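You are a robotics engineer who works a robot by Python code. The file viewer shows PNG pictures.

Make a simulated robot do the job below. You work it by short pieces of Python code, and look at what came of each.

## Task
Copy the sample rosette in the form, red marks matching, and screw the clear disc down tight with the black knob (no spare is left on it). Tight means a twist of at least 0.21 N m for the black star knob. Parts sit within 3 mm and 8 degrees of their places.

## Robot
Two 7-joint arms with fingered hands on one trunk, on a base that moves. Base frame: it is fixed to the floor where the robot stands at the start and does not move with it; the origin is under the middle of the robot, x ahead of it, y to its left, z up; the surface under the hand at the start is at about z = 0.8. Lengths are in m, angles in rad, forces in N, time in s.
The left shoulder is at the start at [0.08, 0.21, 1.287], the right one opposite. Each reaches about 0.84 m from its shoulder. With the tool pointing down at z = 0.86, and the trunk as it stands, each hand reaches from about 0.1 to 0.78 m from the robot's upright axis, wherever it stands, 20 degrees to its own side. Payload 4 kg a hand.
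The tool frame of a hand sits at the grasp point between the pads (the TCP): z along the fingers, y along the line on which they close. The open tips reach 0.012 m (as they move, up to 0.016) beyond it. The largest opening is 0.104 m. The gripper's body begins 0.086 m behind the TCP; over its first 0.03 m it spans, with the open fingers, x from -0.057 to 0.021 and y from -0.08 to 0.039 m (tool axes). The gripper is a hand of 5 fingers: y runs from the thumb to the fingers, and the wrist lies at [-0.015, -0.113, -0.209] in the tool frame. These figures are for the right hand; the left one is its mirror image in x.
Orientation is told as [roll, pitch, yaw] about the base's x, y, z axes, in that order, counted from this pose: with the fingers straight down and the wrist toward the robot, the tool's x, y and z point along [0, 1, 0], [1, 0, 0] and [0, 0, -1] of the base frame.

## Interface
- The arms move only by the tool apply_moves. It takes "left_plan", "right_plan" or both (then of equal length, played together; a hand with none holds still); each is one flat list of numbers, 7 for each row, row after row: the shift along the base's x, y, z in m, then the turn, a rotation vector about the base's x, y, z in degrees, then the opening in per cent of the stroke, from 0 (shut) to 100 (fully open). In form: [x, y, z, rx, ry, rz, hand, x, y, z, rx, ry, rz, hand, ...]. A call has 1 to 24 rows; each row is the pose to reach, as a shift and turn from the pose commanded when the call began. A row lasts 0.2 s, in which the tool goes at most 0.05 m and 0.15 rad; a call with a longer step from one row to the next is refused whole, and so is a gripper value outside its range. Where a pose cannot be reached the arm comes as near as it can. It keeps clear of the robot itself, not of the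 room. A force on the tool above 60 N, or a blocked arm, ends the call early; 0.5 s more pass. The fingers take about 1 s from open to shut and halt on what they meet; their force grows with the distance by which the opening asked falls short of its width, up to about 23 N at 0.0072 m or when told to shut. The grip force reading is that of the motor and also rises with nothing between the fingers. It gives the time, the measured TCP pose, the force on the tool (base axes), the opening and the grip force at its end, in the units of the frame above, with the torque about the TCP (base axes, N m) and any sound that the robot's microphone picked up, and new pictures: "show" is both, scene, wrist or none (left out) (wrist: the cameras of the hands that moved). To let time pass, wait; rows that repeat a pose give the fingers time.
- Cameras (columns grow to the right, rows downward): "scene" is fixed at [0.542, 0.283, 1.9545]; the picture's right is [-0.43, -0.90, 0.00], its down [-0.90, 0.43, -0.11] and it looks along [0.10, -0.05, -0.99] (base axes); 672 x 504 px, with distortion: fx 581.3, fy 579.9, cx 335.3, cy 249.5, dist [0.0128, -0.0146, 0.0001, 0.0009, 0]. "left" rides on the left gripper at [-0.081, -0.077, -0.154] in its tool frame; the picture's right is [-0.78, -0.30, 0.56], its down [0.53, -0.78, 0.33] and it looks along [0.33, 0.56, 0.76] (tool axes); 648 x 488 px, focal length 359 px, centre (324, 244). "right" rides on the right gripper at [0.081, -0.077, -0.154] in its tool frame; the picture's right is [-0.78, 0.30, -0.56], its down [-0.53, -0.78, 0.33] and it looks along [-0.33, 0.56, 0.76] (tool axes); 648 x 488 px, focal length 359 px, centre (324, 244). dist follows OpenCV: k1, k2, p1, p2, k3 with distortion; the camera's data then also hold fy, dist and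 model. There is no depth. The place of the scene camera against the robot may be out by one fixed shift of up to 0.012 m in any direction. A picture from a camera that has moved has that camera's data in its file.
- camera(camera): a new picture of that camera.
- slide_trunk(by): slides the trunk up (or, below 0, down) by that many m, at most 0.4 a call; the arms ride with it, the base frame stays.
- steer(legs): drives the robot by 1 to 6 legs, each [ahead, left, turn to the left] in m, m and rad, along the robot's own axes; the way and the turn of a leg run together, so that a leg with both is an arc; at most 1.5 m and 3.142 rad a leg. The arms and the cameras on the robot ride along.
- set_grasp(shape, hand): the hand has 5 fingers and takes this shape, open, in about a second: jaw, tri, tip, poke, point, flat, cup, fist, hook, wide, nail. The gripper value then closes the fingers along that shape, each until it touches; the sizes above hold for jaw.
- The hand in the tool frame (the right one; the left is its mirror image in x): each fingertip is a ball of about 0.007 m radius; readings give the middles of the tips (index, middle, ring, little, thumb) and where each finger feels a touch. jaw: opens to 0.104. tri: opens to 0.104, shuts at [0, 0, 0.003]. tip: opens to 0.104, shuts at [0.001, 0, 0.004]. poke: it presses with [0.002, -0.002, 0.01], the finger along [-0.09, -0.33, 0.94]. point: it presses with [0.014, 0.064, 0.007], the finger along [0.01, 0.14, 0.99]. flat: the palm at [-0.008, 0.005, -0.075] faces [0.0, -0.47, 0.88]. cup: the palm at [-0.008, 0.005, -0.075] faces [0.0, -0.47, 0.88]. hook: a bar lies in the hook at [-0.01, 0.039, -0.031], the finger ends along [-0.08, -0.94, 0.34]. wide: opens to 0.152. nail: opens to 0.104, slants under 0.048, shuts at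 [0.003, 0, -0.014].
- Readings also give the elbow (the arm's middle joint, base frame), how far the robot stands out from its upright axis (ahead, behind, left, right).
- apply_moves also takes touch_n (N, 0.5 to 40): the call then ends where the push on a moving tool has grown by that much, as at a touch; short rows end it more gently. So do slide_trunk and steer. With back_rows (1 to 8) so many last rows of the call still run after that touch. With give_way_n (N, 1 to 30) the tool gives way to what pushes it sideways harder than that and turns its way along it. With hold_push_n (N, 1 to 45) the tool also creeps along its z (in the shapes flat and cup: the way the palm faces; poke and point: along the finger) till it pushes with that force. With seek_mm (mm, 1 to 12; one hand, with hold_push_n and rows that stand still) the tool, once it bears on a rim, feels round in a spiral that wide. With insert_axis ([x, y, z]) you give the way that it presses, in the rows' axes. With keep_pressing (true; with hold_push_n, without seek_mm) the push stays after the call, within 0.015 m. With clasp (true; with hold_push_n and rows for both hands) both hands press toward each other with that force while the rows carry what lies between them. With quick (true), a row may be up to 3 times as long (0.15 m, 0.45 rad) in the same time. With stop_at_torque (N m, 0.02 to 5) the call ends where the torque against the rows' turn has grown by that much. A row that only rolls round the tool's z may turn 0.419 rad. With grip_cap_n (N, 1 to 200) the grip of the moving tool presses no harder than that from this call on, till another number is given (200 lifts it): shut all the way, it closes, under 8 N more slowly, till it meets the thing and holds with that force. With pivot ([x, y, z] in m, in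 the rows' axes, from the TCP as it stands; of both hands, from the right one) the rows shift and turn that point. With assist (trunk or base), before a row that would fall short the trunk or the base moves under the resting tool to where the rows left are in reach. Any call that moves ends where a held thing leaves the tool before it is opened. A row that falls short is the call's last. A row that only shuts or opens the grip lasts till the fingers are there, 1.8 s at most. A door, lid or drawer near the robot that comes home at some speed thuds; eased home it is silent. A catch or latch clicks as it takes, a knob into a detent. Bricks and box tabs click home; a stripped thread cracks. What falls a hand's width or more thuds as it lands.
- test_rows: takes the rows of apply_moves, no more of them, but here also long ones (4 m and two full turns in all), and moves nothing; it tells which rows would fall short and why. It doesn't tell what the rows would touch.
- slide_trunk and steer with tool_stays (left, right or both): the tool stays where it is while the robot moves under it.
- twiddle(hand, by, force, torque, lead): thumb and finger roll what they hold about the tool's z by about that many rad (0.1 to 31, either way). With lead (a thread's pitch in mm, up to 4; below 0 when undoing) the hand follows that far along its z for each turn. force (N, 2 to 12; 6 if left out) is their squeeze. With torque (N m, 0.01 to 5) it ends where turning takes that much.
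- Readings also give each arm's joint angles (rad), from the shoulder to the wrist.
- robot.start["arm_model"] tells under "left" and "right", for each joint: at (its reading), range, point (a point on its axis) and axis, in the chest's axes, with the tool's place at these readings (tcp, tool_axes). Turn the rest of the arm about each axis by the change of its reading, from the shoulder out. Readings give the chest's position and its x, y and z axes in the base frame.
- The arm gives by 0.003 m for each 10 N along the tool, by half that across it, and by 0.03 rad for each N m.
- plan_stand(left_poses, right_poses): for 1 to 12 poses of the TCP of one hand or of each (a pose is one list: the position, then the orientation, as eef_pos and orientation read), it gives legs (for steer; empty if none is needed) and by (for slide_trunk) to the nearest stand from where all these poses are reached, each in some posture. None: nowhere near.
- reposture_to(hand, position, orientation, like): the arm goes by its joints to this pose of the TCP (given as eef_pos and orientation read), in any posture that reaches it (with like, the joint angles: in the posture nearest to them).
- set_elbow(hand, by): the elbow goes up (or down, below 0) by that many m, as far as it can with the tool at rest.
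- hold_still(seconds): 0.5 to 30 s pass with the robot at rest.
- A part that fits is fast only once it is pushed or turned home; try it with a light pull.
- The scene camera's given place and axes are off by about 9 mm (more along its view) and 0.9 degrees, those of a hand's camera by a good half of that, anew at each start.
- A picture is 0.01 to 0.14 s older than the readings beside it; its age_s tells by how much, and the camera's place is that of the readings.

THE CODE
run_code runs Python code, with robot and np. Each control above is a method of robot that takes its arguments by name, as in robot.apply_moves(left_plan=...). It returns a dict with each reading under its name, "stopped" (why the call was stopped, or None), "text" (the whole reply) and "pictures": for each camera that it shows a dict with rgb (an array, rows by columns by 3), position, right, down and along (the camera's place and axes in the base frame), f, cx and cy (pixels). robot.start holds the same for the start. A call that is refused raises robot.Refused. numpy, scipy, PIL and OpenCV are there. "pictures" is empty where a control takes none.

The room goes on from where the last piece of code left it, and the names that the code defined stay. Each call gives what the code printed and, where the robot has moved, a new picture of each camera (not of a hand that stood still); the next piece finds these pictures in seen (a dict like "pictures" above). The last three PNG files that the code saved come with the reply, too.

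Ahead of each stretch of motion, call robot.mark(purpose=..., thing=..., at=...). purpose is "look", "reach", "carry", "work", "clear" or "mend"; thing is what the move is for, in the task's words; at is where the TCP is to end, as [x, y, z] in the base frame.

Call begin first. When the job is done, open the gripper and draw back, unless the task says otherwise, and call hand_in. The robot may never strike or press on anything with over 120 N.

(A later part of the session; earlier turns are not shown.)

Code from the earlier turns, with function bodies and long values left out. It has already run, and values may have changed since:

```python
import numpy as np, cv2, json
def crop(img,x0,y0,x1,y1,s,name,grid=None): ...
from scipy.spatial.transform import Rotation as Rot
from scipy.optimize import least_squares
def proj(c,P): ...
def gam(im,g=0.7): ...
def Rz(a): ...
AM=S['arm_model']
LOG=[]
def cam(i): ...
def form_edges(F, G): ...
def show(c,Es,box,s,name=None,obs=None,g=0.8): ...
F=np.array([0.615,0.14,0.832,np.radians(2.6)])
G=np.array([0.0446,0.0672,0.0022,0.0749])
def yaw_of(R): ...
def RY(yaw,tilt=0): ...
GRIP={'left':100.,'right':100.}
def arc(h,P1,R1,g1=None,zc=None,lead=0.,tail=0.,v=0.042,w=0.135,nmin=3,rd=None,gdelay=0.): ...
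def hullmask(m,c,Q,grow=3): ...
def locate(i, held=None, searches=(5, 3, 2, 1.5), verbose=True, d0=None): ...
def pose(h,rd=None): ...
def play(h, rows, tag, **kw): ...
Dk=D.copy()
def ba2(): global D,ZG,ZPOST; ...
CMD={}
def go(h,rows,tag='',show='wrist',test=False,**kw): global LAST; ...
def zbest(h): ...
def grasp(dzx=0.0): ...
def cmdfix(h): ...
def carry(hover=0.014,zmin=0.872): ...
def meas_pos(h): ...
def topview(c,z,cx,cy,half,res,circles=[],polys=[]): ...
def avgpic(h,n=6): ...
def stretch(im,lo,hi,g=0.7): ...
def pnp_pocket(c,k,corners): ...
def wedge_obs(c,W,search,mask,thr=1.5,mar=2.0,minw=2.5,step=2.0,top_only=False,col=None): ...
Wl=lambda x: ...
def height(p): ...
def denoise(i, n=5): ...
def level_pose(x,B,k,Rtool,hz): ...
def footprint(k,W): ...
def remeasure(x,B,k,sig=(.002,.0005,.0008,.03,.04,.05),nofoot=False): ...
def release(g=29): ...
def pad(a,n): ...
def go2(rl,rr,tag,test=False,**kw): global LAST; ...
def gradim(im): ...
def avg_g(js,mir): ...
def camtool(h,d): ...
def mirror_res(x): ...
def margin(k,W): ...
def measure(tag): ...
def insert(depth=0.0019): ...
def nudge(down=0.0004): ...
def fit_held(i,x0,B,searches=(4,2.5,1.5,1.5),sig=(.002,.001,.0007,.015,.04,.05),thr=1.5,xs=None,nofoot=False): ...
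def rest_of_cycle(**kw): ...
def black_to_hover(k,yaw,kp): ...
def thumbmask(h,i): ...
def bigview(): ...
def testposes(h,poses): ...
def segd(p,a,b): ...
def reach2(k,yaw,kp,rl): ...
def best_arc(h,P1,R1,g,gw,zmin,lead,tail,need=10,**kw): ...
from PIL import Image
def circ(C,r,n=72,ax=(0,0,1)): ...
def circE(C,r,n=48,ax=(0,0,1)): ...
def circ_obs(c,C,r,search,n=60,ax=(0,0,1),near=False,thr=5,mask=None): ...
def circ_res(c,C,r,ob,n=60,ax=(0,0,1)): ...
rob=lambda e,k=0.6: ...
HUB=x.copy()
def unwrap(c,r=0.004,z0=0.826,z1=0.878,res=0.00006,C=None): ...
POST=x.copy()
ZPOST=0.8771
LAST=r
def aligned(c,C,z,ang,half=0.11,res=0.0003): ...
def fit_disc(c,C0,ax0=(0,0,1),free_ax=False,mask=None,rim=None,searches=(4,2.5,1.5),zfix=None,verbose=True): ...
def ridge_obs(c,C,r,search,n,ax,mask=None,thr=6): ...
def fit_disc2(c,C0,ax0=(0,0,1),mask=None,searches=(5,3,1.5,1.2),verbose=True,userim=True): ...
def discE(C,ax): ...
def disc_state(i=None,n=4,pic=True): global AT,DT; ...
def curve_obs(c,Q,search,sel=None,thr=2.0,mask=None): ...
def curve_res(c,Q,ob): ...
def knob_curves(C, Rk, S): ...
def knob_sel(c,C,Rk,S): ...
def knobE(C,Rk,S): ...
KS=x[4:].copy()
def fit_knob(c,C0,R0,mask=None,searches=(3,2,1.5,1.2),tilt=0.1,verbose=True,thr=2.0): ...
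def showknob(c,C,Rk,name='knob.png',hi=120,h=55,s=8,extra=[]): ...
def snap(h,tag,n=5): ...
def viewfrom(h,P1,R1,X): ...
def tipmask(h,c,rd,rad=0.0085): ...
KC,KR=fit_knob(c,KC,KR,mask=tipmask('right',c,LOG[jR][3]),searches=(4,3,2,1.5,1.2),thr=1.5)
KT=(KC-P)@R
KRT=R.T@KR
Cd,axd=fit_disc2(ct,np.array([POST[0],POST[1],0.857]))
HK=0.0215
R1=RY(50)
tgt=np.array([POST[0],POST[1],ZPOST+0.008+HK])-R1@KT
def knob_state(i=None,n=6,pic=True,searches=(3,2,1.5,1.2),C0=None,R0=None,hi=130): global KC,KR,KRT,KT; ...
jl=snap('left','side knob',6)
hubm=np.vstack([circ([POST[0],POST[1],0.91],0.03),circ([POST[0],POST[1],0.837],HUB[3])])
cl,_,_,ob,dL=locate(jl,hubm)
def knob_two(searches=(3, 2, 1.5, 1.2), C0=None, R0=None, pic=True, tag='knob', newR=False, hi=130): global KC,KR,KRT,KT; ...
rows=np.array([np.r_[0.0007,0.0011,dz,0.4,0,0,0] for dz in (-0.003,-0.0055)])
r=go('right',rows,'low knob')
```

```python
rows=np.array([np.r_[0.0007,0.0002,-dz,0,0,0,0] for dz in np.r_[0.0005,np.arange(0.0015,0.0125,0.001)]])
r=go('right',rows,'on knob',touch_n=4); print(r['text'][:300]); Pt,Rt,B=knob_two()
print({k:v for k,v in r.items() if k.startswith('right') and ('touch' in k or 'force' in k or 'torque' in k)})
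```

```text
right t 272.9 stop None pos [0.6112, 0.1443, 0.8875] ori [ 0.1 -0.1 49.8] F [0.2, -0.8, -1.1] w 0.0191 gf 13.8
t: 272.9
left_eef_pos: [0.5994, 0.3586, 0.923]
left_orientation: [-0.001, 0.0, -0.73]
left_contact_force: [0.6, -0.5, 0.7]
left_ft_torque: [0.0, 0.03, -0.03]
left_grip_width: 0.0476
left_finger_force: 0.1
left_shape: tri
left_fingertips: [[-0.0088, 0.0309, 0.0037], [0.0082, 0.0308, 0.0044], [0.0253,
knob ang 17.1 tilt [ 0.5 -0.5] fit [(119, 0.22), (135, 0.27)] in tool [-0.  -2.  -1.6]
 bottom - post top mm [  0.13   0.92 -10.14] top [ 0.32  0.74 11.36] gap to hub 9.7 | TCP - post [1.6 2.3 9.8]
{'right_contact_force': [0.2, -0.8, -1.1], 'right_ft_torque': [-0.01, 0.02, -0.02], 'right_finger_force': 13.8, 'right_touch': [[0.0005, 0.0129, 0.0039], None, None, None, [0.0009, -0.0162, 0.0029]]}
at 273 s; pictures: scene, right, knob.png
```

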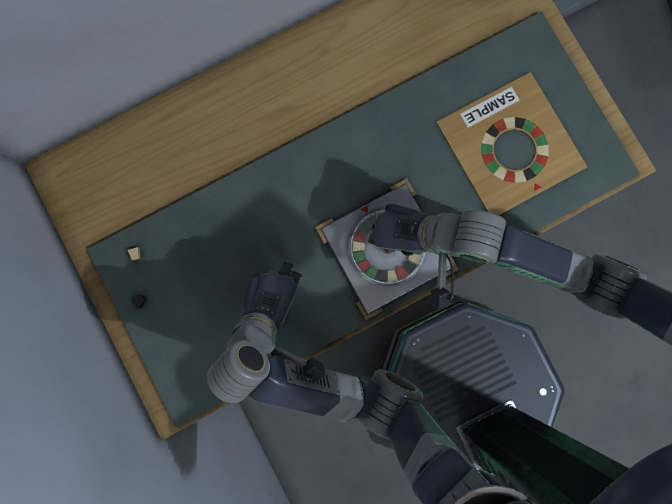

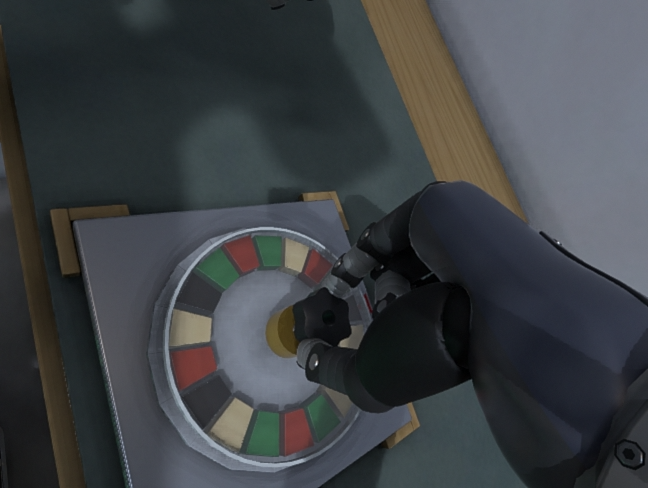

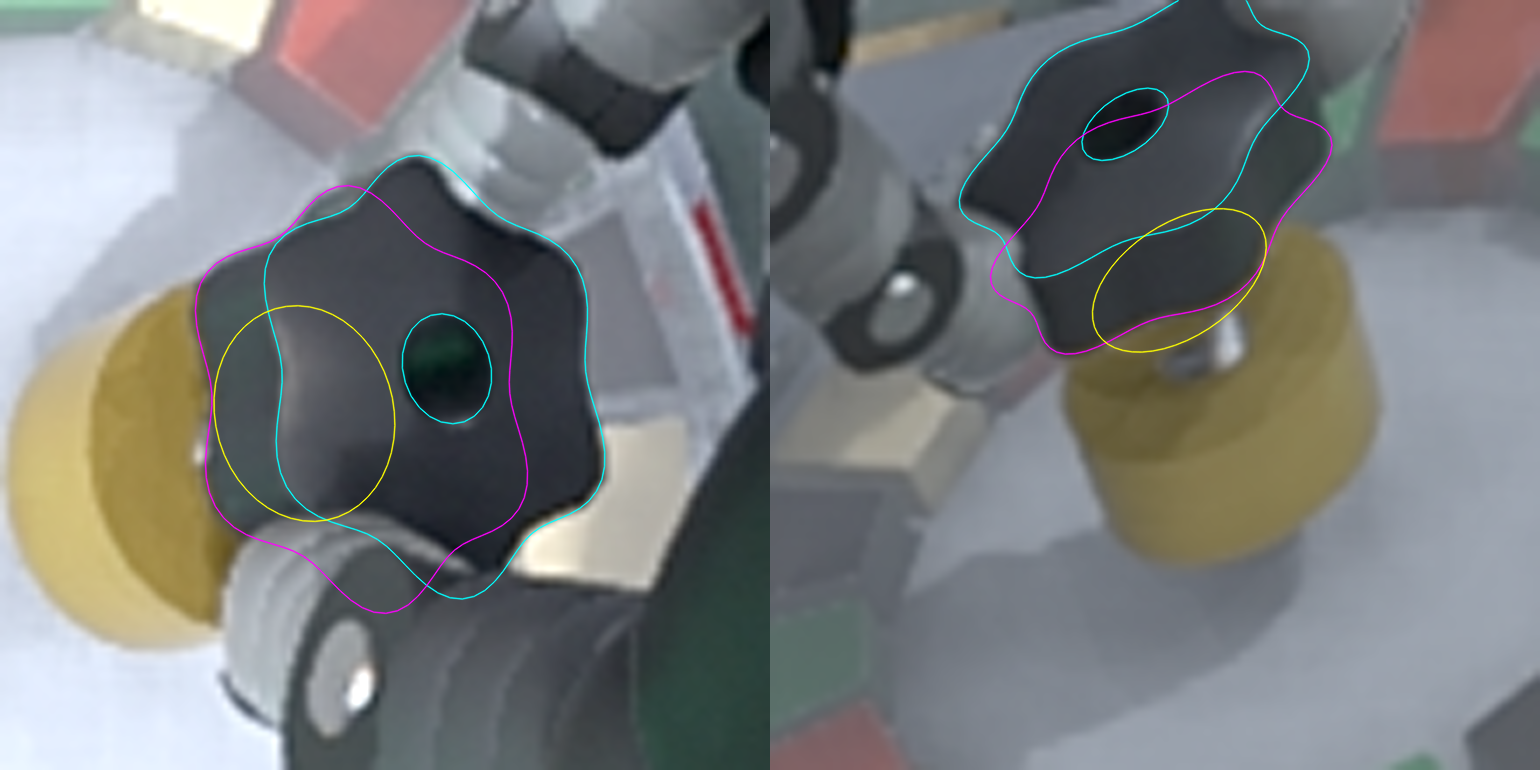

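```python
rows=np.array([np.r_[-0.0003,-0.0007,-dz,0,0,0,0] for dz in np.arange(0.001,0.0125,0.001)])
r=go('right',rows,'on knob 2',touch_n=4); print(r['stopped']); Pt,Rt,B=knob_two()
print({k:v for k,v in r.items() if k.startswith('right') and ('touch' in k or 'force' in k or 'torque' in k)}); print([l for l in r['text'].split('\n') if not l.startswith(('left','right'))])
```

```text
right t 275.4 stop stopped in row 10 (right hand): the force on the tool changed by as much as was asked; the commanded pose now lies on the row's line, as far along as the tool got pos [0.6105, 0.1442, 0.8827] ori [ 0.1 -0.2 49.8] F [0.5, 2.0, 0.2] w 0.0195 gf 13.5
stopped in row 10 (right hand): the force on the tool changed by as much as was asked; the commanded pose now lies on the row's line, as far along as the tool got
knob ang 16.9 tilt [-0.6 -0.3] fit [(116, 0.23), (134, 0.17)] in tool [ 0.2 -1.5 -1.3]
 bottom - post top mm [ -0.09   0.42 -15.26] top [-0.33  0.3   6.23] gap to hub 4.6 | TCP - post [0.8 1.4 4.9]
{'right_contact_force': [0.5, 2.0, 0.2], 'right_ft_torque': [0.05, -0.06, -0.03], 'right_finger_force': 13.5, 'right_touch': [[0.0, 0.0129, 0.0054], None, None, None, [0.0004, -0.0149, 0.0018]]}
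['t: 275.4', 'trunk travel left (down, up): [-0.593, 0.247]', 'robot x, y, heading: [0.1529, 0.031, 0.002]', 'stands out: [0.522, 0.27, 0.474, 0.286]', 'chest position: [0.1544, 0.0323, 1.2172]', 'chest axes: [[1.0, 0.0016, -0.0023], [-0.0016, 1.0, -0.0014], [0.0023, 0.0014, 1.0]]', "stopped in row 10 (right hand): the force on the tool changed by as much as was asked; the commanded pose now lies on the row's line, as far along as the tool got"]
at 275 s; pictures: scene, right, knob.png
```

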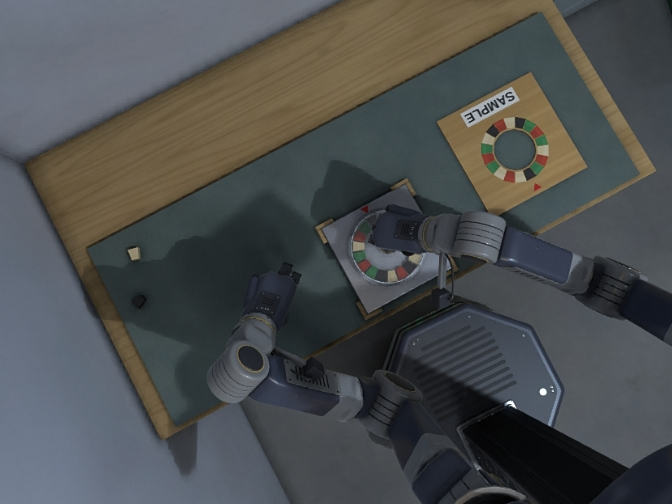

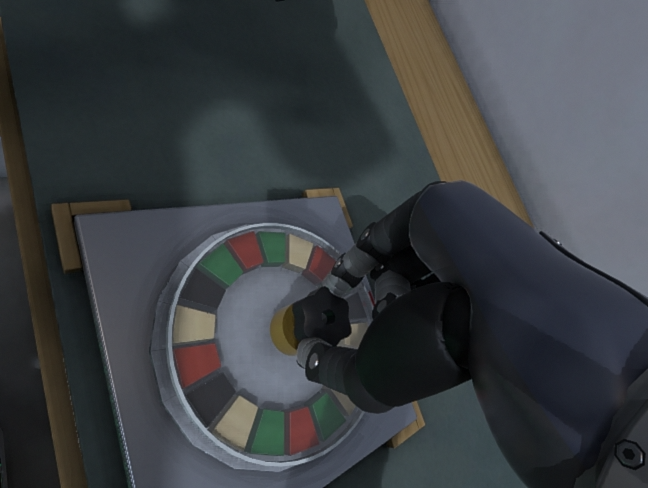

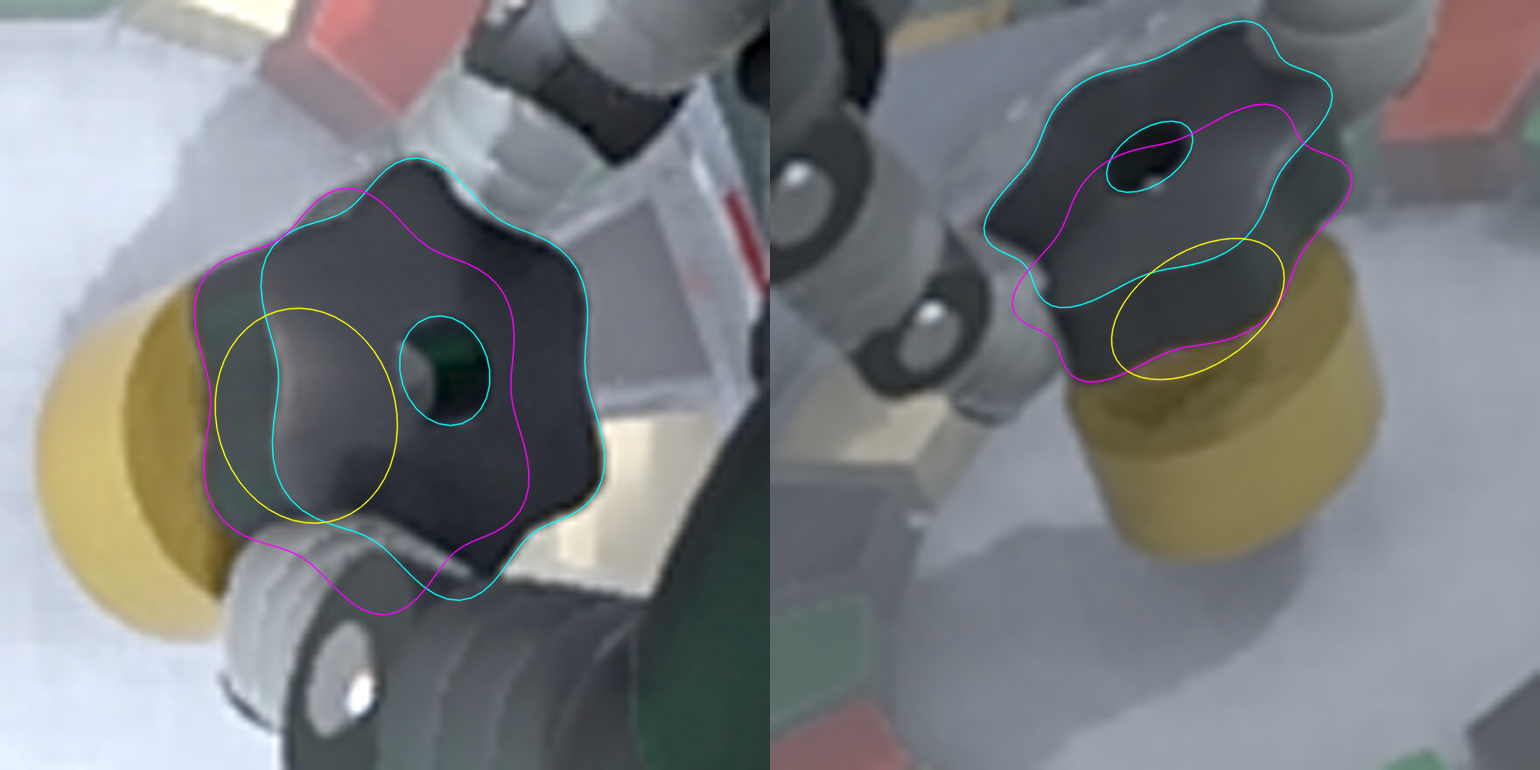

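```python
robot.mark(purpose='work',thing='black knob',at=[float(POST[0]),float(POST[1]),0.877])
def tw(**kw):
    global LAST
    r=robot.twiddle(hand='right',**kw); LAST=r; GRIP['right']=100*r['right_grip_width']/0.104
    print([l for l in r['text'].split('\n') if not l.startswith(('left','chest','trunk','robot x','stands'))]); return r
r=tw(by=6.3,lead=1.25,torque=0.12)
```

```text
['t: 295.9', 'right_eef_pos: [0.611, 0.1425, 0.8801]', 'right_orientation: [0.001, 0.001, 0.869]', 'right_contact_force: [-0.5, 0.0, -0.4]', 'right_ft_torque: [0.01, 0.0, 0.0]', 'right_grip_width: 0.0288', 'right_finger_force: 0.0', 'right_shape: tip', 'right_fingertips: [[0.0066, 0.0205, 0.0049], [-0.0088, -0.0025, -0.0522], [-0.0254, -0.0048, -0.0582], [-0.0367, -0.0053, -0.0658], [-0.006, -0.0236, 0.0028]]', 'right_joint angles: [-0.234, 0.552, -0.545, 1.517, 0.323, -1.337, -0.031]', 'right_elbow: [0.37, -0.1567, 0.952]', 'fingers rolled: 6.336', 'strokes: 10']
at 296 s; pictures: scene, right
```

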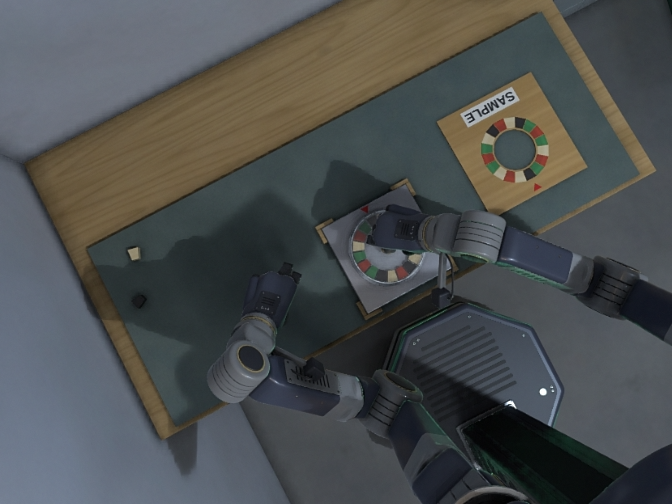

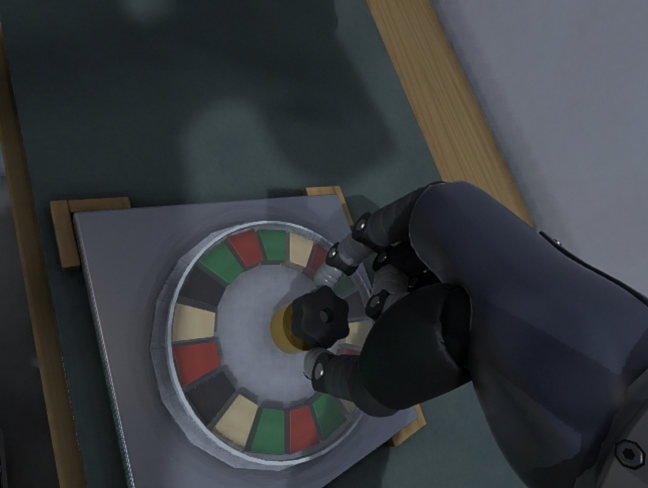

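```python
def knob_free(z0,tag='knob'):
    # coarse search over lobe angle and height, then the joint fit
    i=snap('right',tag,5); cr=locate(i,None,verbose=False)[0]; g=cv2.GaussianBlur(cr['rgb'].astype(np.float32).mean(2),(0,0),0.7); gm=np.hypot(cv2.Sobel(g,cv2.CV_32F,1,0),cv2.Sobel(g,cv2.CV_32F,0,1)); gm=np.sqrt(gm); best=(-1,)
    for a in range(0,60,3):
        for z in z0+np.arange(-0.003,0.0031,0.0005):
            C=np.array([POST[0],POST[1],z]); uv=proj(cr,np.vstack(knob_curves(C,Rz(np.radians(a)),KS)[:2])); s=cv2.remap(gm,uv[:,:1].astype(np.float32),uv[:,1:].astype(np.float32),cv2.INTER_LINEAR).mean()
            if s>best[0]: best=(s,a,z)
    return knob_two(searches=(2.5,2,1.5,1.2),C0=np.array([POST[0],POST[1],best[2]]),R0=Rz(np.radians(best[1])),tag=tag)
Pt,Rt,B=knob_free(0.882)
```

```text
knob ang 11.0 tilt [-0.6 -0. ] fit [(143, 0.22), (150, 0.23)] in tool [ 1.1 -1.3 -1.4]
 bottom - post top mm [ -0.11   0.33 -17.05] top [-0.35  0.31  4.45] gap to hub 2.8 | TCP - post [1.4 0.6 3.1]
at 296 s; pictures: knob.png
```

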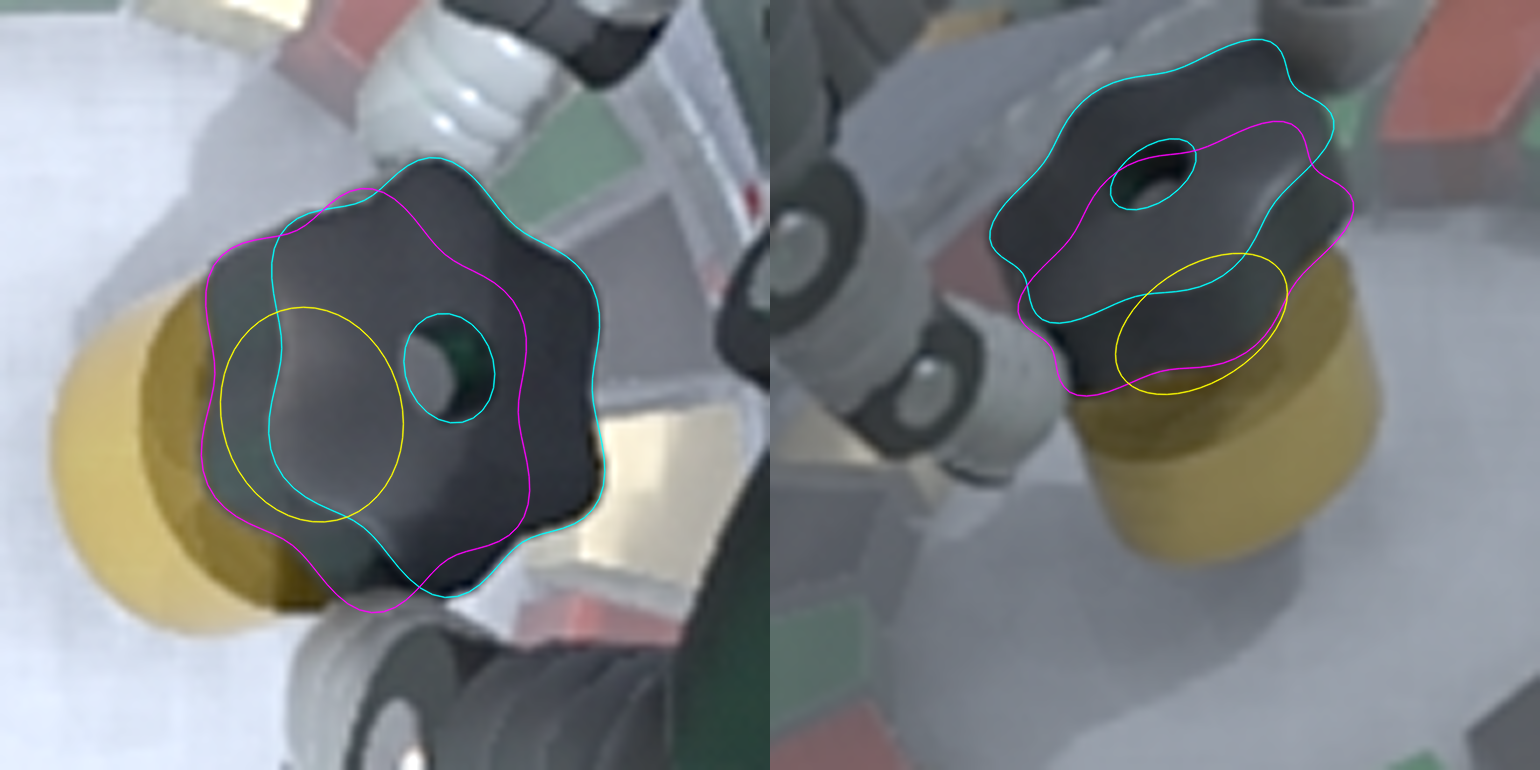

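```python
r=tw(by=22,lead=1.25,torque=0.29)
Pt,Rt,B=knob_free(0.879)
```

```text
['t: 359.5', 'right_eef_pos: [0.5887, 0.1375, 0.8806]', 'right_orientation: [-0.014, 0.004, -1.835]', 'right_contact_force: [-1.5, -0.1, -0.3]', 'right_mean force: [-3.26, 1.21, 0.12]', 'right_ft_torque: [-0.02, -0.01, 0.01]', 'right_grip_width: 0.0', 'right_finger_force: 8.6', 'right_shape: tip', 'right_fingertips: [[0.0018, 0.0009, 0.0032], [-0.0095, -0.0031, -0.0554], [-0.0259, -0.006, -0.0625], [-0.0367, -0.0069, -0.0678], [-0.0031, -0.0087, 0.0031]]', 'right_joint angles: [-0.991, 1.216, 0.796, 0.377, -1.103, -2.025, 2.485]', 'right_elbow: [0.3682, 0.0598, 1.0998]', 'fingers rolled: 15.499', 'strokes: 21', 'stopped: the grip shut on nothing']
knob ang 21.9 tilt [-2.6 -1.2] fit [(107, 0.51), (107, 0.35)] in tool [ 17.2 -10.9   6.1]
 bottom - post top mm [  0.23   0.94 -19.8 ] top [-0.76  0.5   1.68] gap to hub 0.0 | TCP - post [-20.1  -5.6   8. ]
at 359 s; pictures: scene, right, knob.png
```

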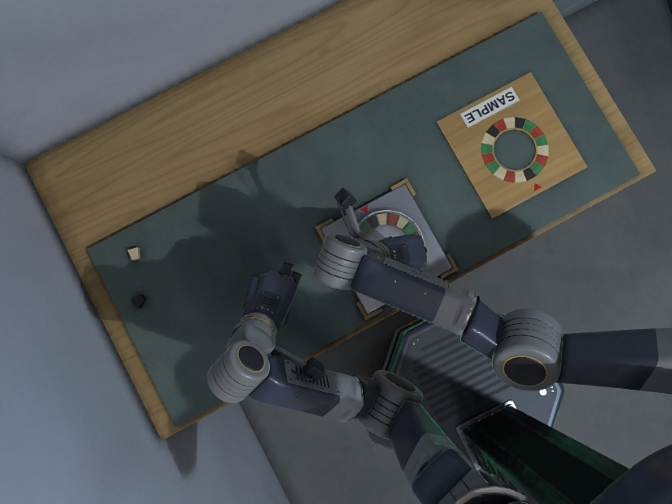

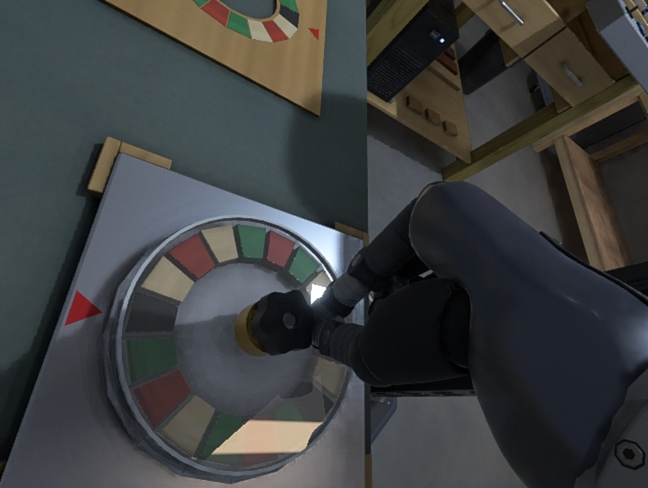

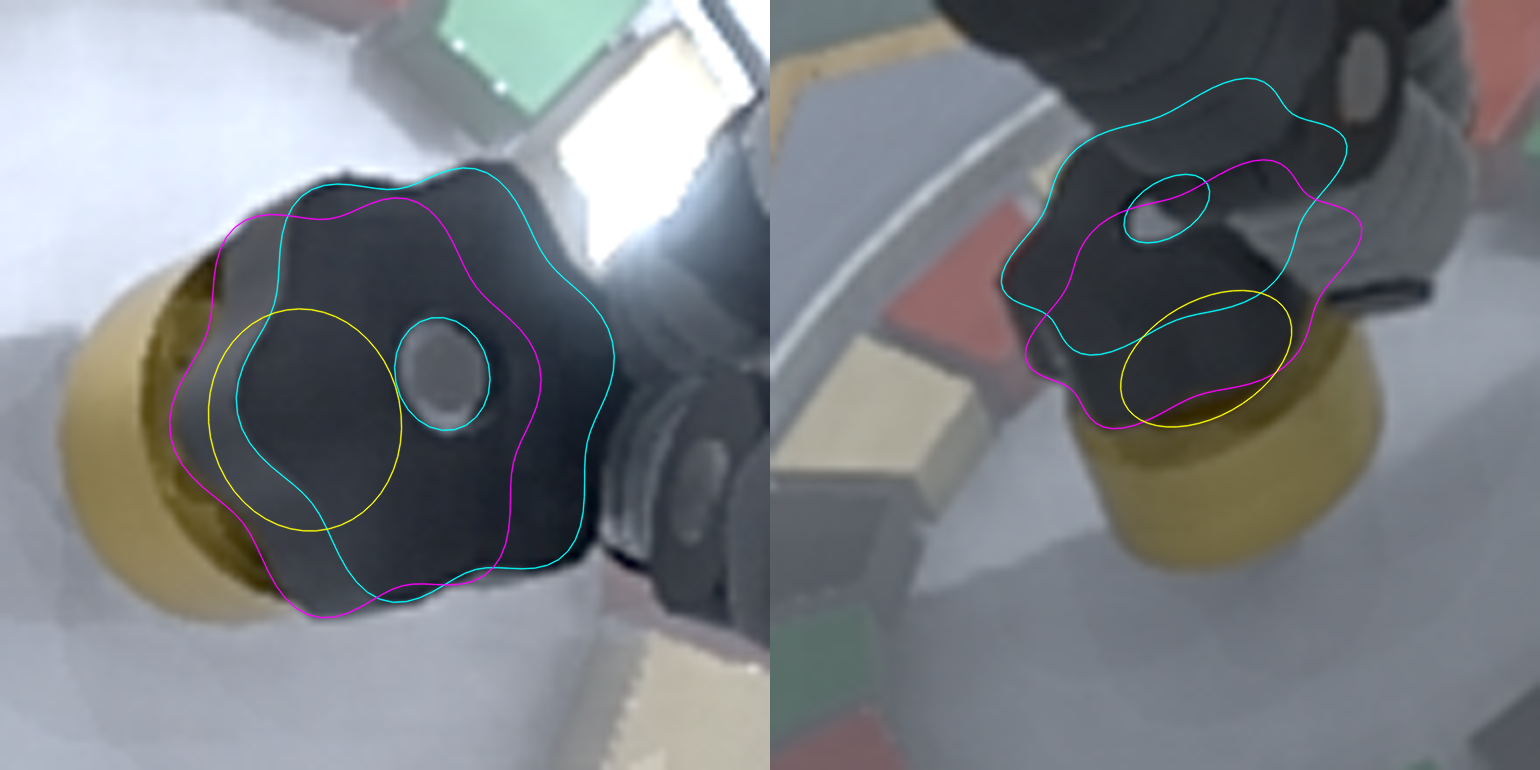

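```python
print(r['text'])
iR2=[k for k,l in enumerate(LOG) if l[1]=='right'][-1]; iL2=[k for k,l in enumerate(LOG) if l[1]=='left'][-1]
cr,Pt,Rt,ob,d=locate(iR2,None); cl,_,_,obl,_=locate(iL2,hubm)
Image.fromarray(cv2.resize(gam(LOG[iL2][2]['rgb'],0.7),None,fx=2,fy=2,interpolation=cv2.INTER_CUBIC)).save('l.png')
show(cr,[(form_edges(F,G)[4::5],(255,255,0))],(40,130,420,488),3,'r.png',ob,g=0.7)
sp=dict(robot.camera(camera='scene')['pictures']['scene']); crop(sp['rgb'],180,130,672,420,3,'s.png')
print(AM['right']['range'])
```

```text
t: 359.5
left_eef_pos: [0.5994, 0.3587, 0.923]
left_orientation: [-0.001, 0.0, -0.73]
left_contact_force: [-0.1, 0.7, -0.7]
left_mean force: [-0.21, 0.0, -0.06]
left_ft_torque: [0.01, -0.01, 0.01]
left_grip_width: 0.0476
left_finger_force: 0.0
left_shape: tri
left_fingertips: [[-0.0088, 0.0309, 0.0037], [0.0082, 0.0308, 0.0044], [0.0253, -0.0074, -0.055], [0.036, -0.0076, -0.0619], [-0.0003, -0.0332, 0.0022]]
left_joint angles: [0.307, 0.518, 0.394, 1.696, 0.492, -2.005, -1.15]
left_elbow: [0.3592, 0.2728, 0.9479]
right_eef_pos: [0.5887, 0.1375, 0.8806]
right_orientation: [-0.014, 0.004, -1.835]
right_contact_force: [-1.5, -0.1, -0.3]
right_mean force: [-3.26, 1.21, 0.12]
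right_ft_torque: [-0.02, -0.01, 0.01]
right_grip_width: 0.0
right_finger_force: 8.6
right_shape: tip
right_fingertips: [[0.0018, 0.0009, 0.0032], [-0.0095, -0.0031, -0.0554], [-0.0259, -0.006, -0.0625], [-0.0367, -0.0069, -0.0678], [-0.0031, -0.0087, 0.0031]]
right_joint angles: [-0.991, 1.216, 0.796, 0.377, -1.103, -2.025, 2.485]
right_elbow: [0.3682, 0.0598, 1.0998]
trunk travel left (down, up): [-0.592, 0.248]
robot x, y, heading: [0.1529, 0.031, 0.002]
stands out: [0.511, 0.27, 0.474, 0.297]
chest position: [0.1526, 0.0325, 1.2181]
chest axes: [[1.0, 0.0014, -0.0022], [-0.0014, 1.0, -0.0016], [0.0022, 0.0016, 1.0]]
fingers rolled: 15.499
strokes: 21
stopped: the grip shut on nothing
 form fit n 85 med 0.45 inl 0.64 tool seen-read mm [ 0.2 -2.1  5.5] deg [-0.05  0.12  0.16]
 form fit n 85 med 0.07 inl 0.92 tool seen-read mm [-0.3 -0.5 -0. ] deg [-0.03  0.03 -0.07]
[[-1.8675, 1.8675], [-1.15192, 2.16421], [-2.56563, 2.56563], [0.03491, 2.56563], [-2.86234, 2.86234], [-2.00713, 2.00713], [-3.00197, 3.00197]]
at 359 s; pictures: l.png, r.png, s.png
```

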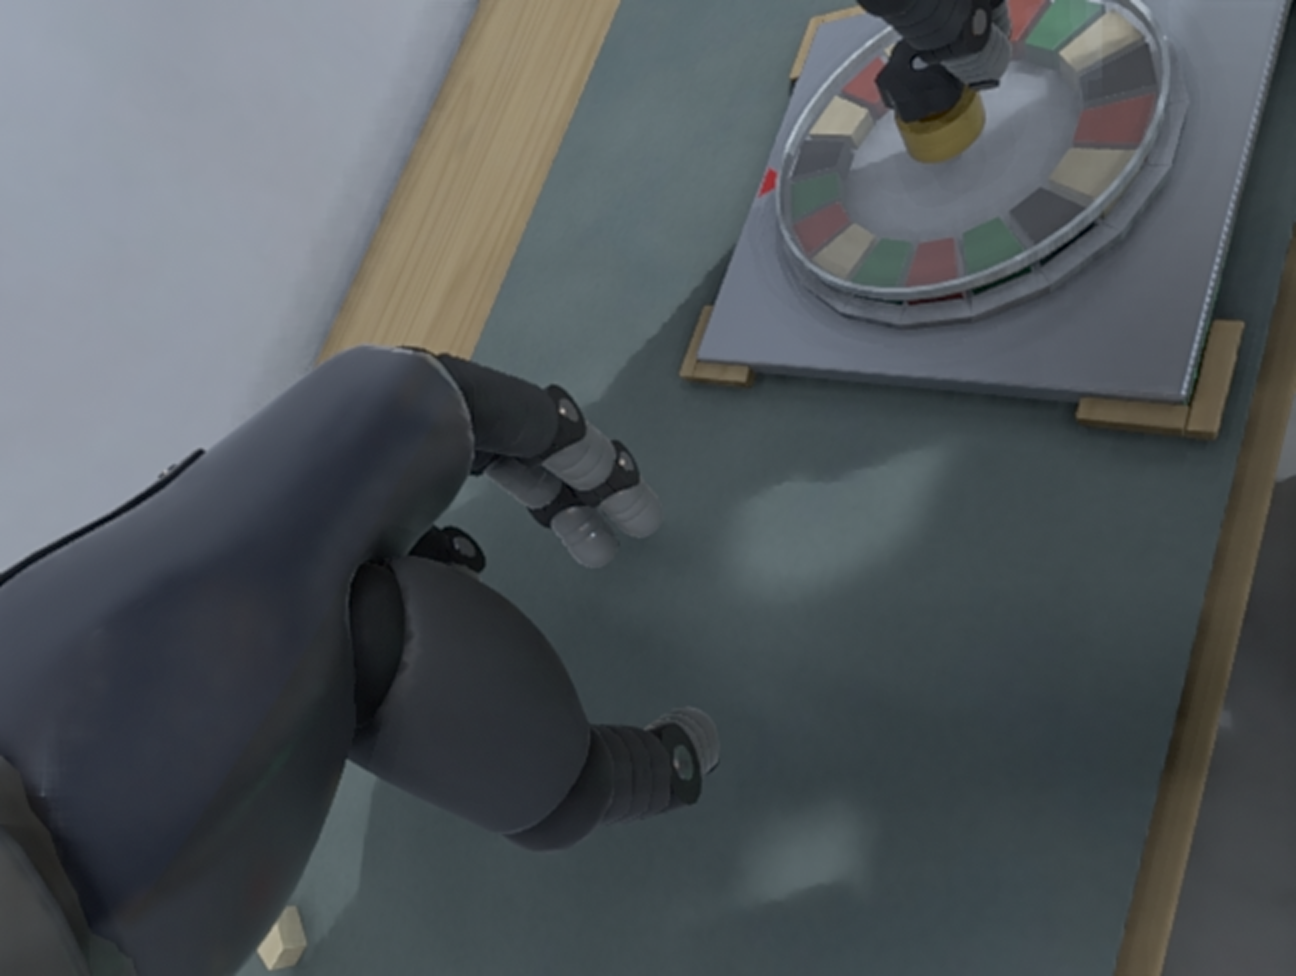

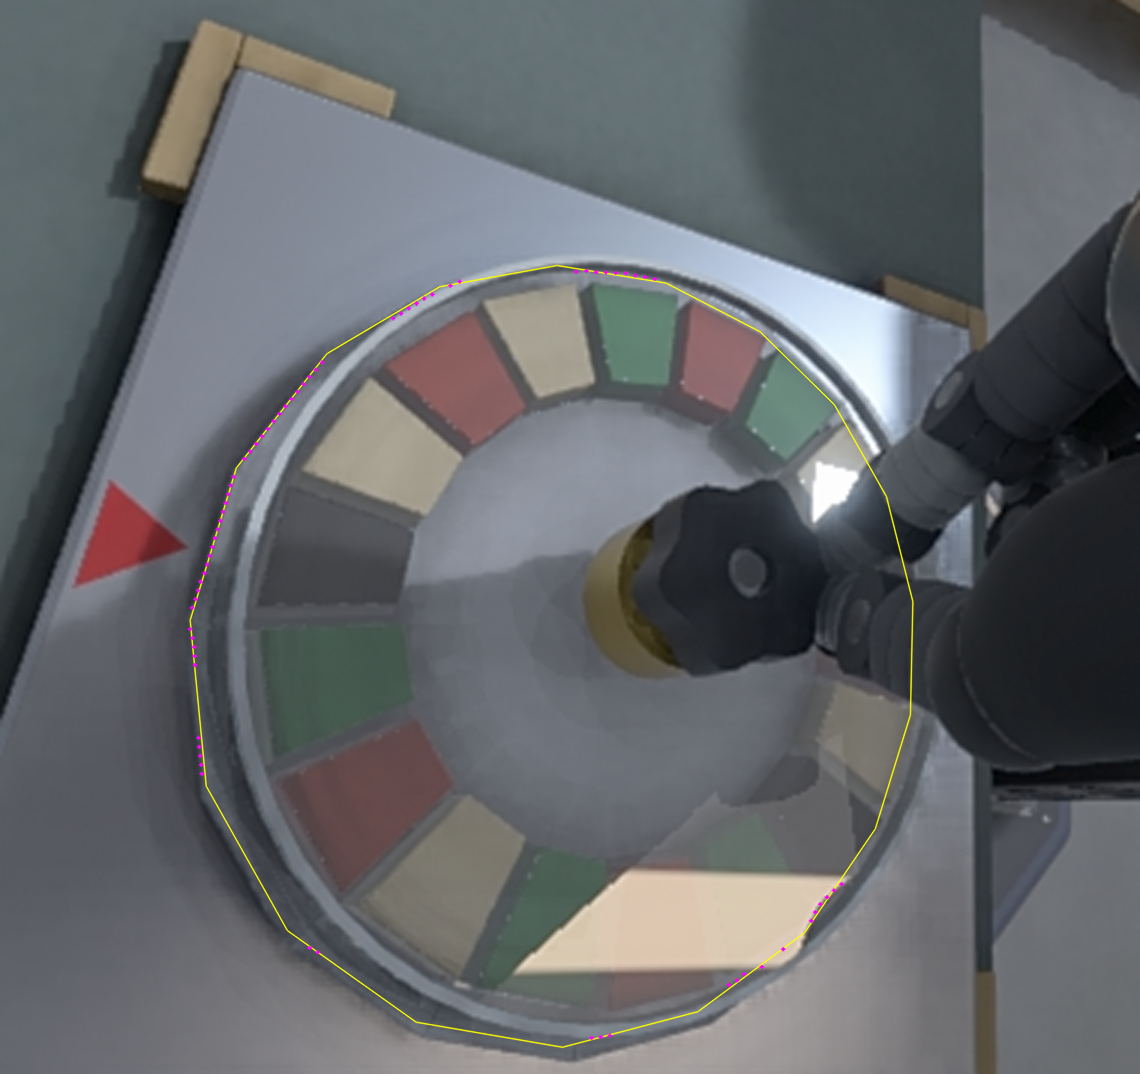

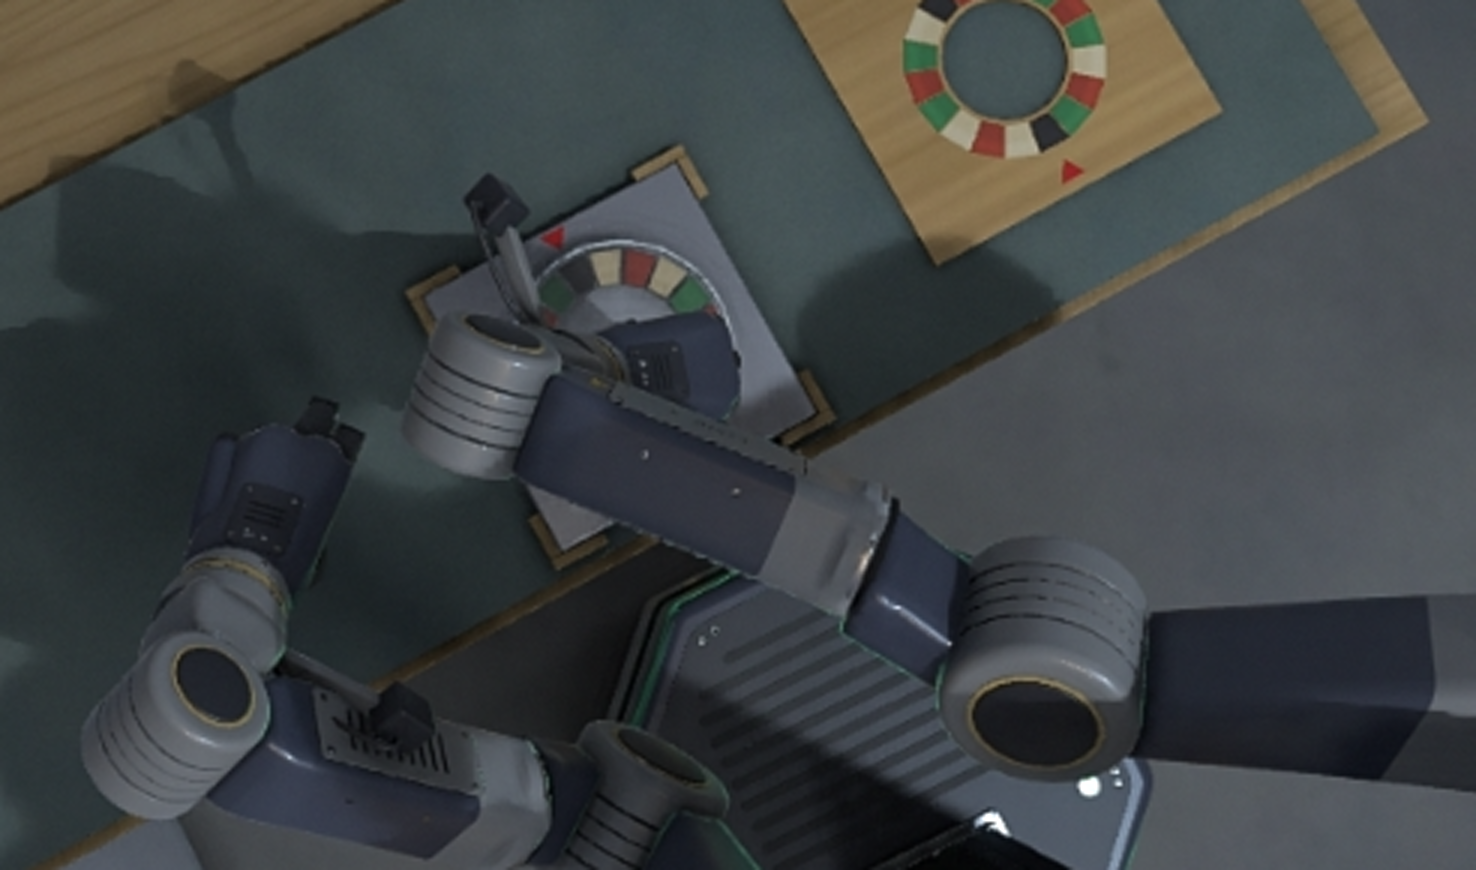

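```python
print(robot.test_rows(right_plan=[0,0,0,0,0,0,0])['text'])
P,R=pose('right'); print(P,yaw_of(R), np.array(r['right_fingertips'])[[0,4]]@R.T+P)
print(robot.test_rows(right_plan=[-0.002,0,0.01,0,0,0,0,-0.002,0,0.03,0,0,5,0])['text'])
rows=arc('right',[POST[0],POST[1],0.905],RY(50),44,zc=0.915,lead=1.5,tail=0,w=0.145,gdelay=3); print(len(rows)); print(np.round(rows,3))
print(robot.test_rows(right_plan=[float(round(x,5)) for x in rows[:24].ravel()])['text'])
```

```text
every row is in reach
right fingertips at the last pose, as now bent (base frame): [[0.59, 0.135, 0.877], [0.581, 0.142, 0.935], [0.566, 0.149, 0.942], [0.555, 0.153, 0.949], [0.587, 0.145, 0.877]]
[0.58865304 0.13906837 0.87963708] -105.0446231471016 [[0.59011721 0.1377573  0.87640795]
 [0.58787869 0.14829886 0.87661905]]
every row is in reach
right fingertips at the last pose, as now bent (base frame): [[0.588, 0.136, 0.907], [0.578, 0.141, 0.965], [0.563, 0.147, 0.972], [0.552, 0.15, 0.979], [0.585, 0.145, 0.907]]
27
[[  0.      0.      0.013   0.      0.      0.      0.   ]
 [  0.      0.      0.032  -0.     -0.001   0.159   0.   ]
 [  0.      0.      0.035  -0.004  -0.007   1.431   0.   ]
 [  0.001   0.      0.035  -0.011  -0.019   3.974   8.8  ]
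 [  0.001   0.      0.035  -0.02   -0.038   7.789  17.6  ]
 [  0.002   0.      0.035  -0.03   -0.064  12.876  26.4  ]
 [  0.003   0.      0.035  -0.04   -0.098  19.234  35.2  ]
 [  0.004   0.001   0.035  -0.047  -0.141  26.854  44.   ]
 [  0.005   0.001   0.035  -0.049  -0.189  34.961  44.   ]
 [  0.006   0.001   0.035  -0.044  -0.238  43.067  44.   ]
 [  0.007   0.001   0.035  -0.032  -0.289  51.174  44.   ]
 [  0.008   0.001   0.035  -0.014  -0.34   59.281  44.   ]
 [  0.009   0.002   0.035   0.012  -0.392  67.388  44.   ]
 [  0.01    0.002   0.035   0.045  -0.444  75.494  44.   ]
 [  0.011   0.002   0.035   0.086  -0.495  83.601  44.   ]
 [  0.012   0.002   0.035   0.135  -0.545  91.708  44.   ]
 [  0.013   0.002   0.035   0.193  -0.594  99.814  44.   ]
 [  0.014   0.002   0.035   0.259  -0.64  107.921  44.   ]
 [  0.015   0.003   0.035   0.335  -0.683 116.027  44.   ]
 [  0.016   0.003   0.035   0.42   -0.723 124.134  44.   ]
 [  0.017   0.003   0.035   0.514  -0.758 132.151  44.   ]
 [  0.018   0.003   0.035   0.605  -0.784 139.145  44.   ]
 [  0.019   0.003   0.035   0.686  -0.802 144.867  44.   ]
 [  0.02    0.003   0.035   0.752  -0.814 149.317  44.   ]
 [  0.02    0.003   0.034   0.802  -0.821 152.496  44.   ]
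 [  0.02    0.004   0.029   0.833  -0.825 154.403  44.   ]
 [  0.02    0.004   0.025   0.843  -0.826 155.039  44.   ]]
every row is in reach
right fingertips at the last pose, as now bent (base frame): [[0.607, 0.142, 0.913], [0.612, 0.132, 0.971], [0.621, 0.118, 0.977], [0.629, 0.109, 0.983], [0.604, 0.133, 0.913]]
at 359 s; pictures: scene
```

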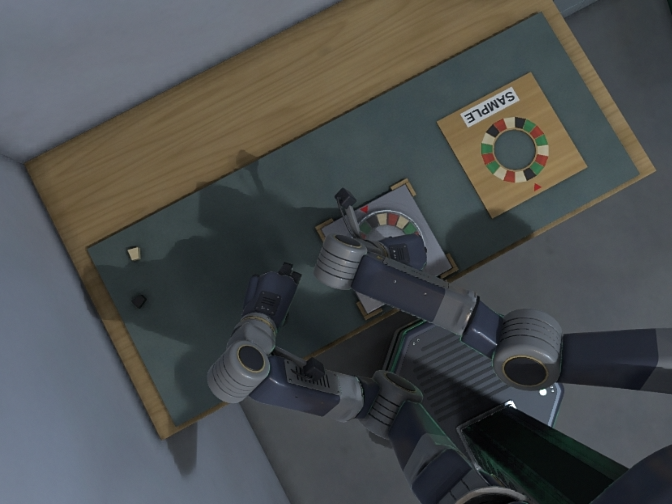

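```python
robot.mark(purpose='mend',thing='black knob',at=[float(POST[0]),float(POST[1]),0.905])
w=np.r_[0,0.15,0.5,0.85,np.ones(17),0.8,0.45,0.15]; s=np.cumsum(w)/w.sum(); tot=52+105.0; print(np.radians(tot)/w.sum())
D=np.array([POST[0]+0.0008,POST[1]+0.001])-np.array([0.5878,0.1372])
zz=np.r_[0.012,0.027,np.full(19,0.032),0.031,0.028,0.025]; gg=np.clip((np.arange(24)-2)/6,0,1)*44
Rs=[Rot.from_euler('z',tot*x,degrees=True)*Rot.from_rotvec(np.radians([0.0,0.0,0])) for x in s]
rest=Rot.from_matrix(Rz(np.radians(-tot))@RY(52)@R.T).as_rotvec(); Rs=[a*Rot.from_rotvec(rest*x) for a,x in zip(Rs,s)]
rows=np.array([np.r_[D*s[k]-np.array([0.002,0])*(1-s[k]),zz[k],np.degrees(Rs[k].as_rotvec()),gg[k]] for k in range(24)])
CMD.pop('right',None)
r=play('right',rows,'back over knob',grip_cap_n=200); print([l for l in r['text'].split('\n') if not l.startswith(('chest','trunk','robot x','stands'))])
```

```text
0.1376968304337235
right t 364.7 stop None pos [0.6122, 0.1446, 0.9059] ori [ 0.3  0.2 52.1] F [1.4, -0.5, -0.3] w 0.0453 gf 0.1
['t: 364.7', 'left_eef_pos: [0.5996, 0.3587, 0.923]', 'left_orientation: [-0.001, 0.0, -0.73]', 'left_contact_force: [0.4, 0.6, 0.2]', 'left_ft_torque: [0.02, -0.02, 0.0]', 'left_grip_width: 0.0476', 'left_finger_force: 0.1', 'left_shape: tri', 'left_fingertips: [[-0.0088, 0.0309, 0.0037], [0.0082, 0.0308, 0.0044], [0.0253, -0.0074, -0.055], [0.036, -0.0076, -0.0619], [-0.0003, -0.0332, 0.0022]]', 'left_joint angles: [0.307, 0.522, 0.394, 1.695, 0.492, -2.007, -1.148]', 'left_elbow: [0.361, 0.271, 0.9483]', 'right_eef_pos: [0.6122, 0.1446, 0.9059]', 'right_orientation: [0.006, 0.003, 0.91]', 'right_contact_force: [1.4, -0.5, -0.3]', 'right_ft_torque: [-0.01, 0.0, 0.02]', 'right_grip_width: 0.0453', 'right_finger_force: 0.1', 'right_shape: tip', 'right_fingertips: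 [[0.0003, 0.03, 0.004], [-0.0095, -0.0044, -0.0473], [-0.0244, -0.0073, -0.0551], [-0.0362, -0.0075, -0.0622], [-0.0005, -0.0301, 0.0027]]', 'right_joint angles: [-1.257, 0.773, 1.0, 1.536, -0.243, -1.449, -0.714]', 'right_elbow: [0.2771, 0.0179, 0.9951]', "right joints allow a turn about the tool's z of: [2.793, -2.094]"]
at 365 s; pictures: scene, right
```

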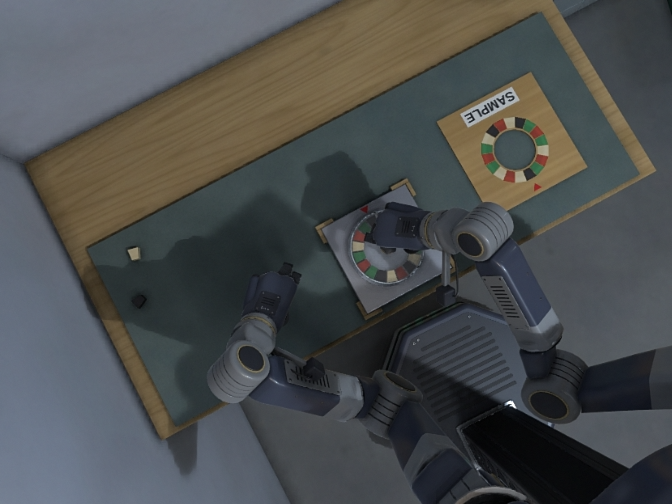

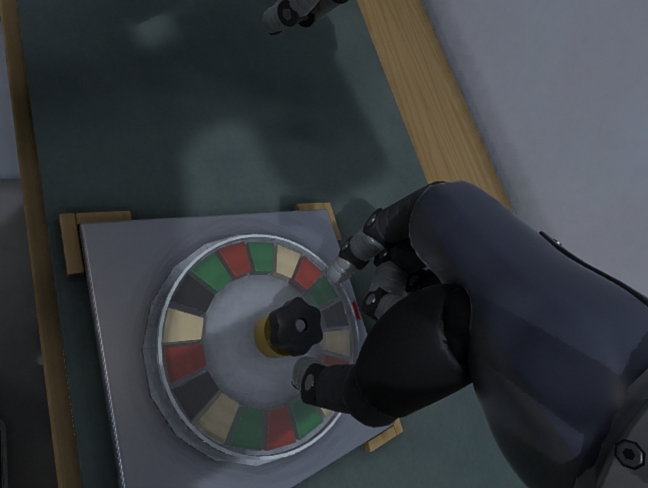

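```python
Pt,Rt,B=knob_free(0.878)
iL2=[k for k,l in enumerate(LOG) if l[1]=='left'][-1]; cl,_,_,obl,_=locate(iL2,hubm)
mk=np.zeros((488,648),np.uint8); hullmask(mk,cl,np.vstack([circ(KC,0.017),circ(KC-[0,0,0.012],0.017),circ(KC-[0,0,0.021],0.009)]),1)
Cd2,axd2=fit_disc2(cl,Cd,mask=mk>0); print(np.round((Cd2-POST[:3])*1e3,1),np.round((Cd-POST[:3])*1e3,1))
show(cl,[],(370,0,620,190),5,'hub.png');
```

```text
Traceback (most recent call last):
  File "code123", line 3, in knob_free
    i=snap('right',tag,5); cr=locate(i,None,verbose=False)[0]; g=cv2.GaussianBlur(cr['rgb'].astype(np.float32).mean(2),(0,0),0.7); gm=np.hypot(cv2.Sobel(g,cv2.CV_32F,1,0),cv2.Sobel(g,cv2.CV_32F,0,1)); gm=np.sqrt(gm); best=(-1,)
                              ~~~~~~^^^^^^^^^^^^^^^^^^^^^^
  File "code24", line 24, in locate
    c=corr(p,CAL[h]+d); ob=find_edges(c,E,s,'dark',formmask(h,c,held),thr=3)
                                                   ~~~~~~~~^^^^^^^^^^
  File "code24", line 17, in formmask
    for k in PLACED: hullmask(m,c,placedW(k))
                                  ~~~~~~~^^^
  File "code24", line 14, in placedW
    xy,a=pocket(k); return wpose(xy[0],xy[1],F[2]-DEPTH+D[3],np.radians(a),D)
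                                                        ~^^^
IndexError: index 3 is out of bounds for axis 0 with size 2
at 365 s; pictures: none, as the robot has not moved
```

```python
D=Dk.copy()
Pt,Rt,B=knob_free(0.878)
iL2=[k for k,l in enumerate(LOG) if l[1]=='left'][-1]; cl,_,_,obl,_=locate(iL2,hubm)
mk=np.zeros((488,648),np.uint8); hullmask(mk,cl,np.vstack([circ(KC,0.017),circ(KC-[0,0,0.012],0.017),circ(KC-[0,0,0.021],0.009)]),1)
Cd2,axd2=fit_disc2(cl,Cd,mask=mk>0); print(np.round((Cd2-POST[:3])*1e3,1),np.round((Cd-POST[:3])*1e3,1))
show(cl,[],(370,0,620,190),5,'hub.png');
```

```text
knob ang 20.5 tilt [-0.5 -0.3] fit [(140, 0.2), (156, 0.2)] in tool [ 0.6 -1.2 26.4]
 bottom - post top mm [ -0.11   0.34 -20.36] top [-0.28  0.25  1.14] gap to hub -0.5 | TCP - post [ 1.1  0.9 27.5]
 form fit n 88 med 0.04 inl 0.95 tool seen-read mm [-0.2 -0.8 -0.5] deg [ 0.01  0.02 -0.06]
 disc fit [0.6097 0.1419 0.8579] tilt [0.07 0.04] [(22, 0.29), (26, 0.13), (78, 0.11)]
[  0.7  -0.7 -19.2] [  0.9  -1.1 -19.8]
at 365 s; pictures: knob.png, hub.png
```

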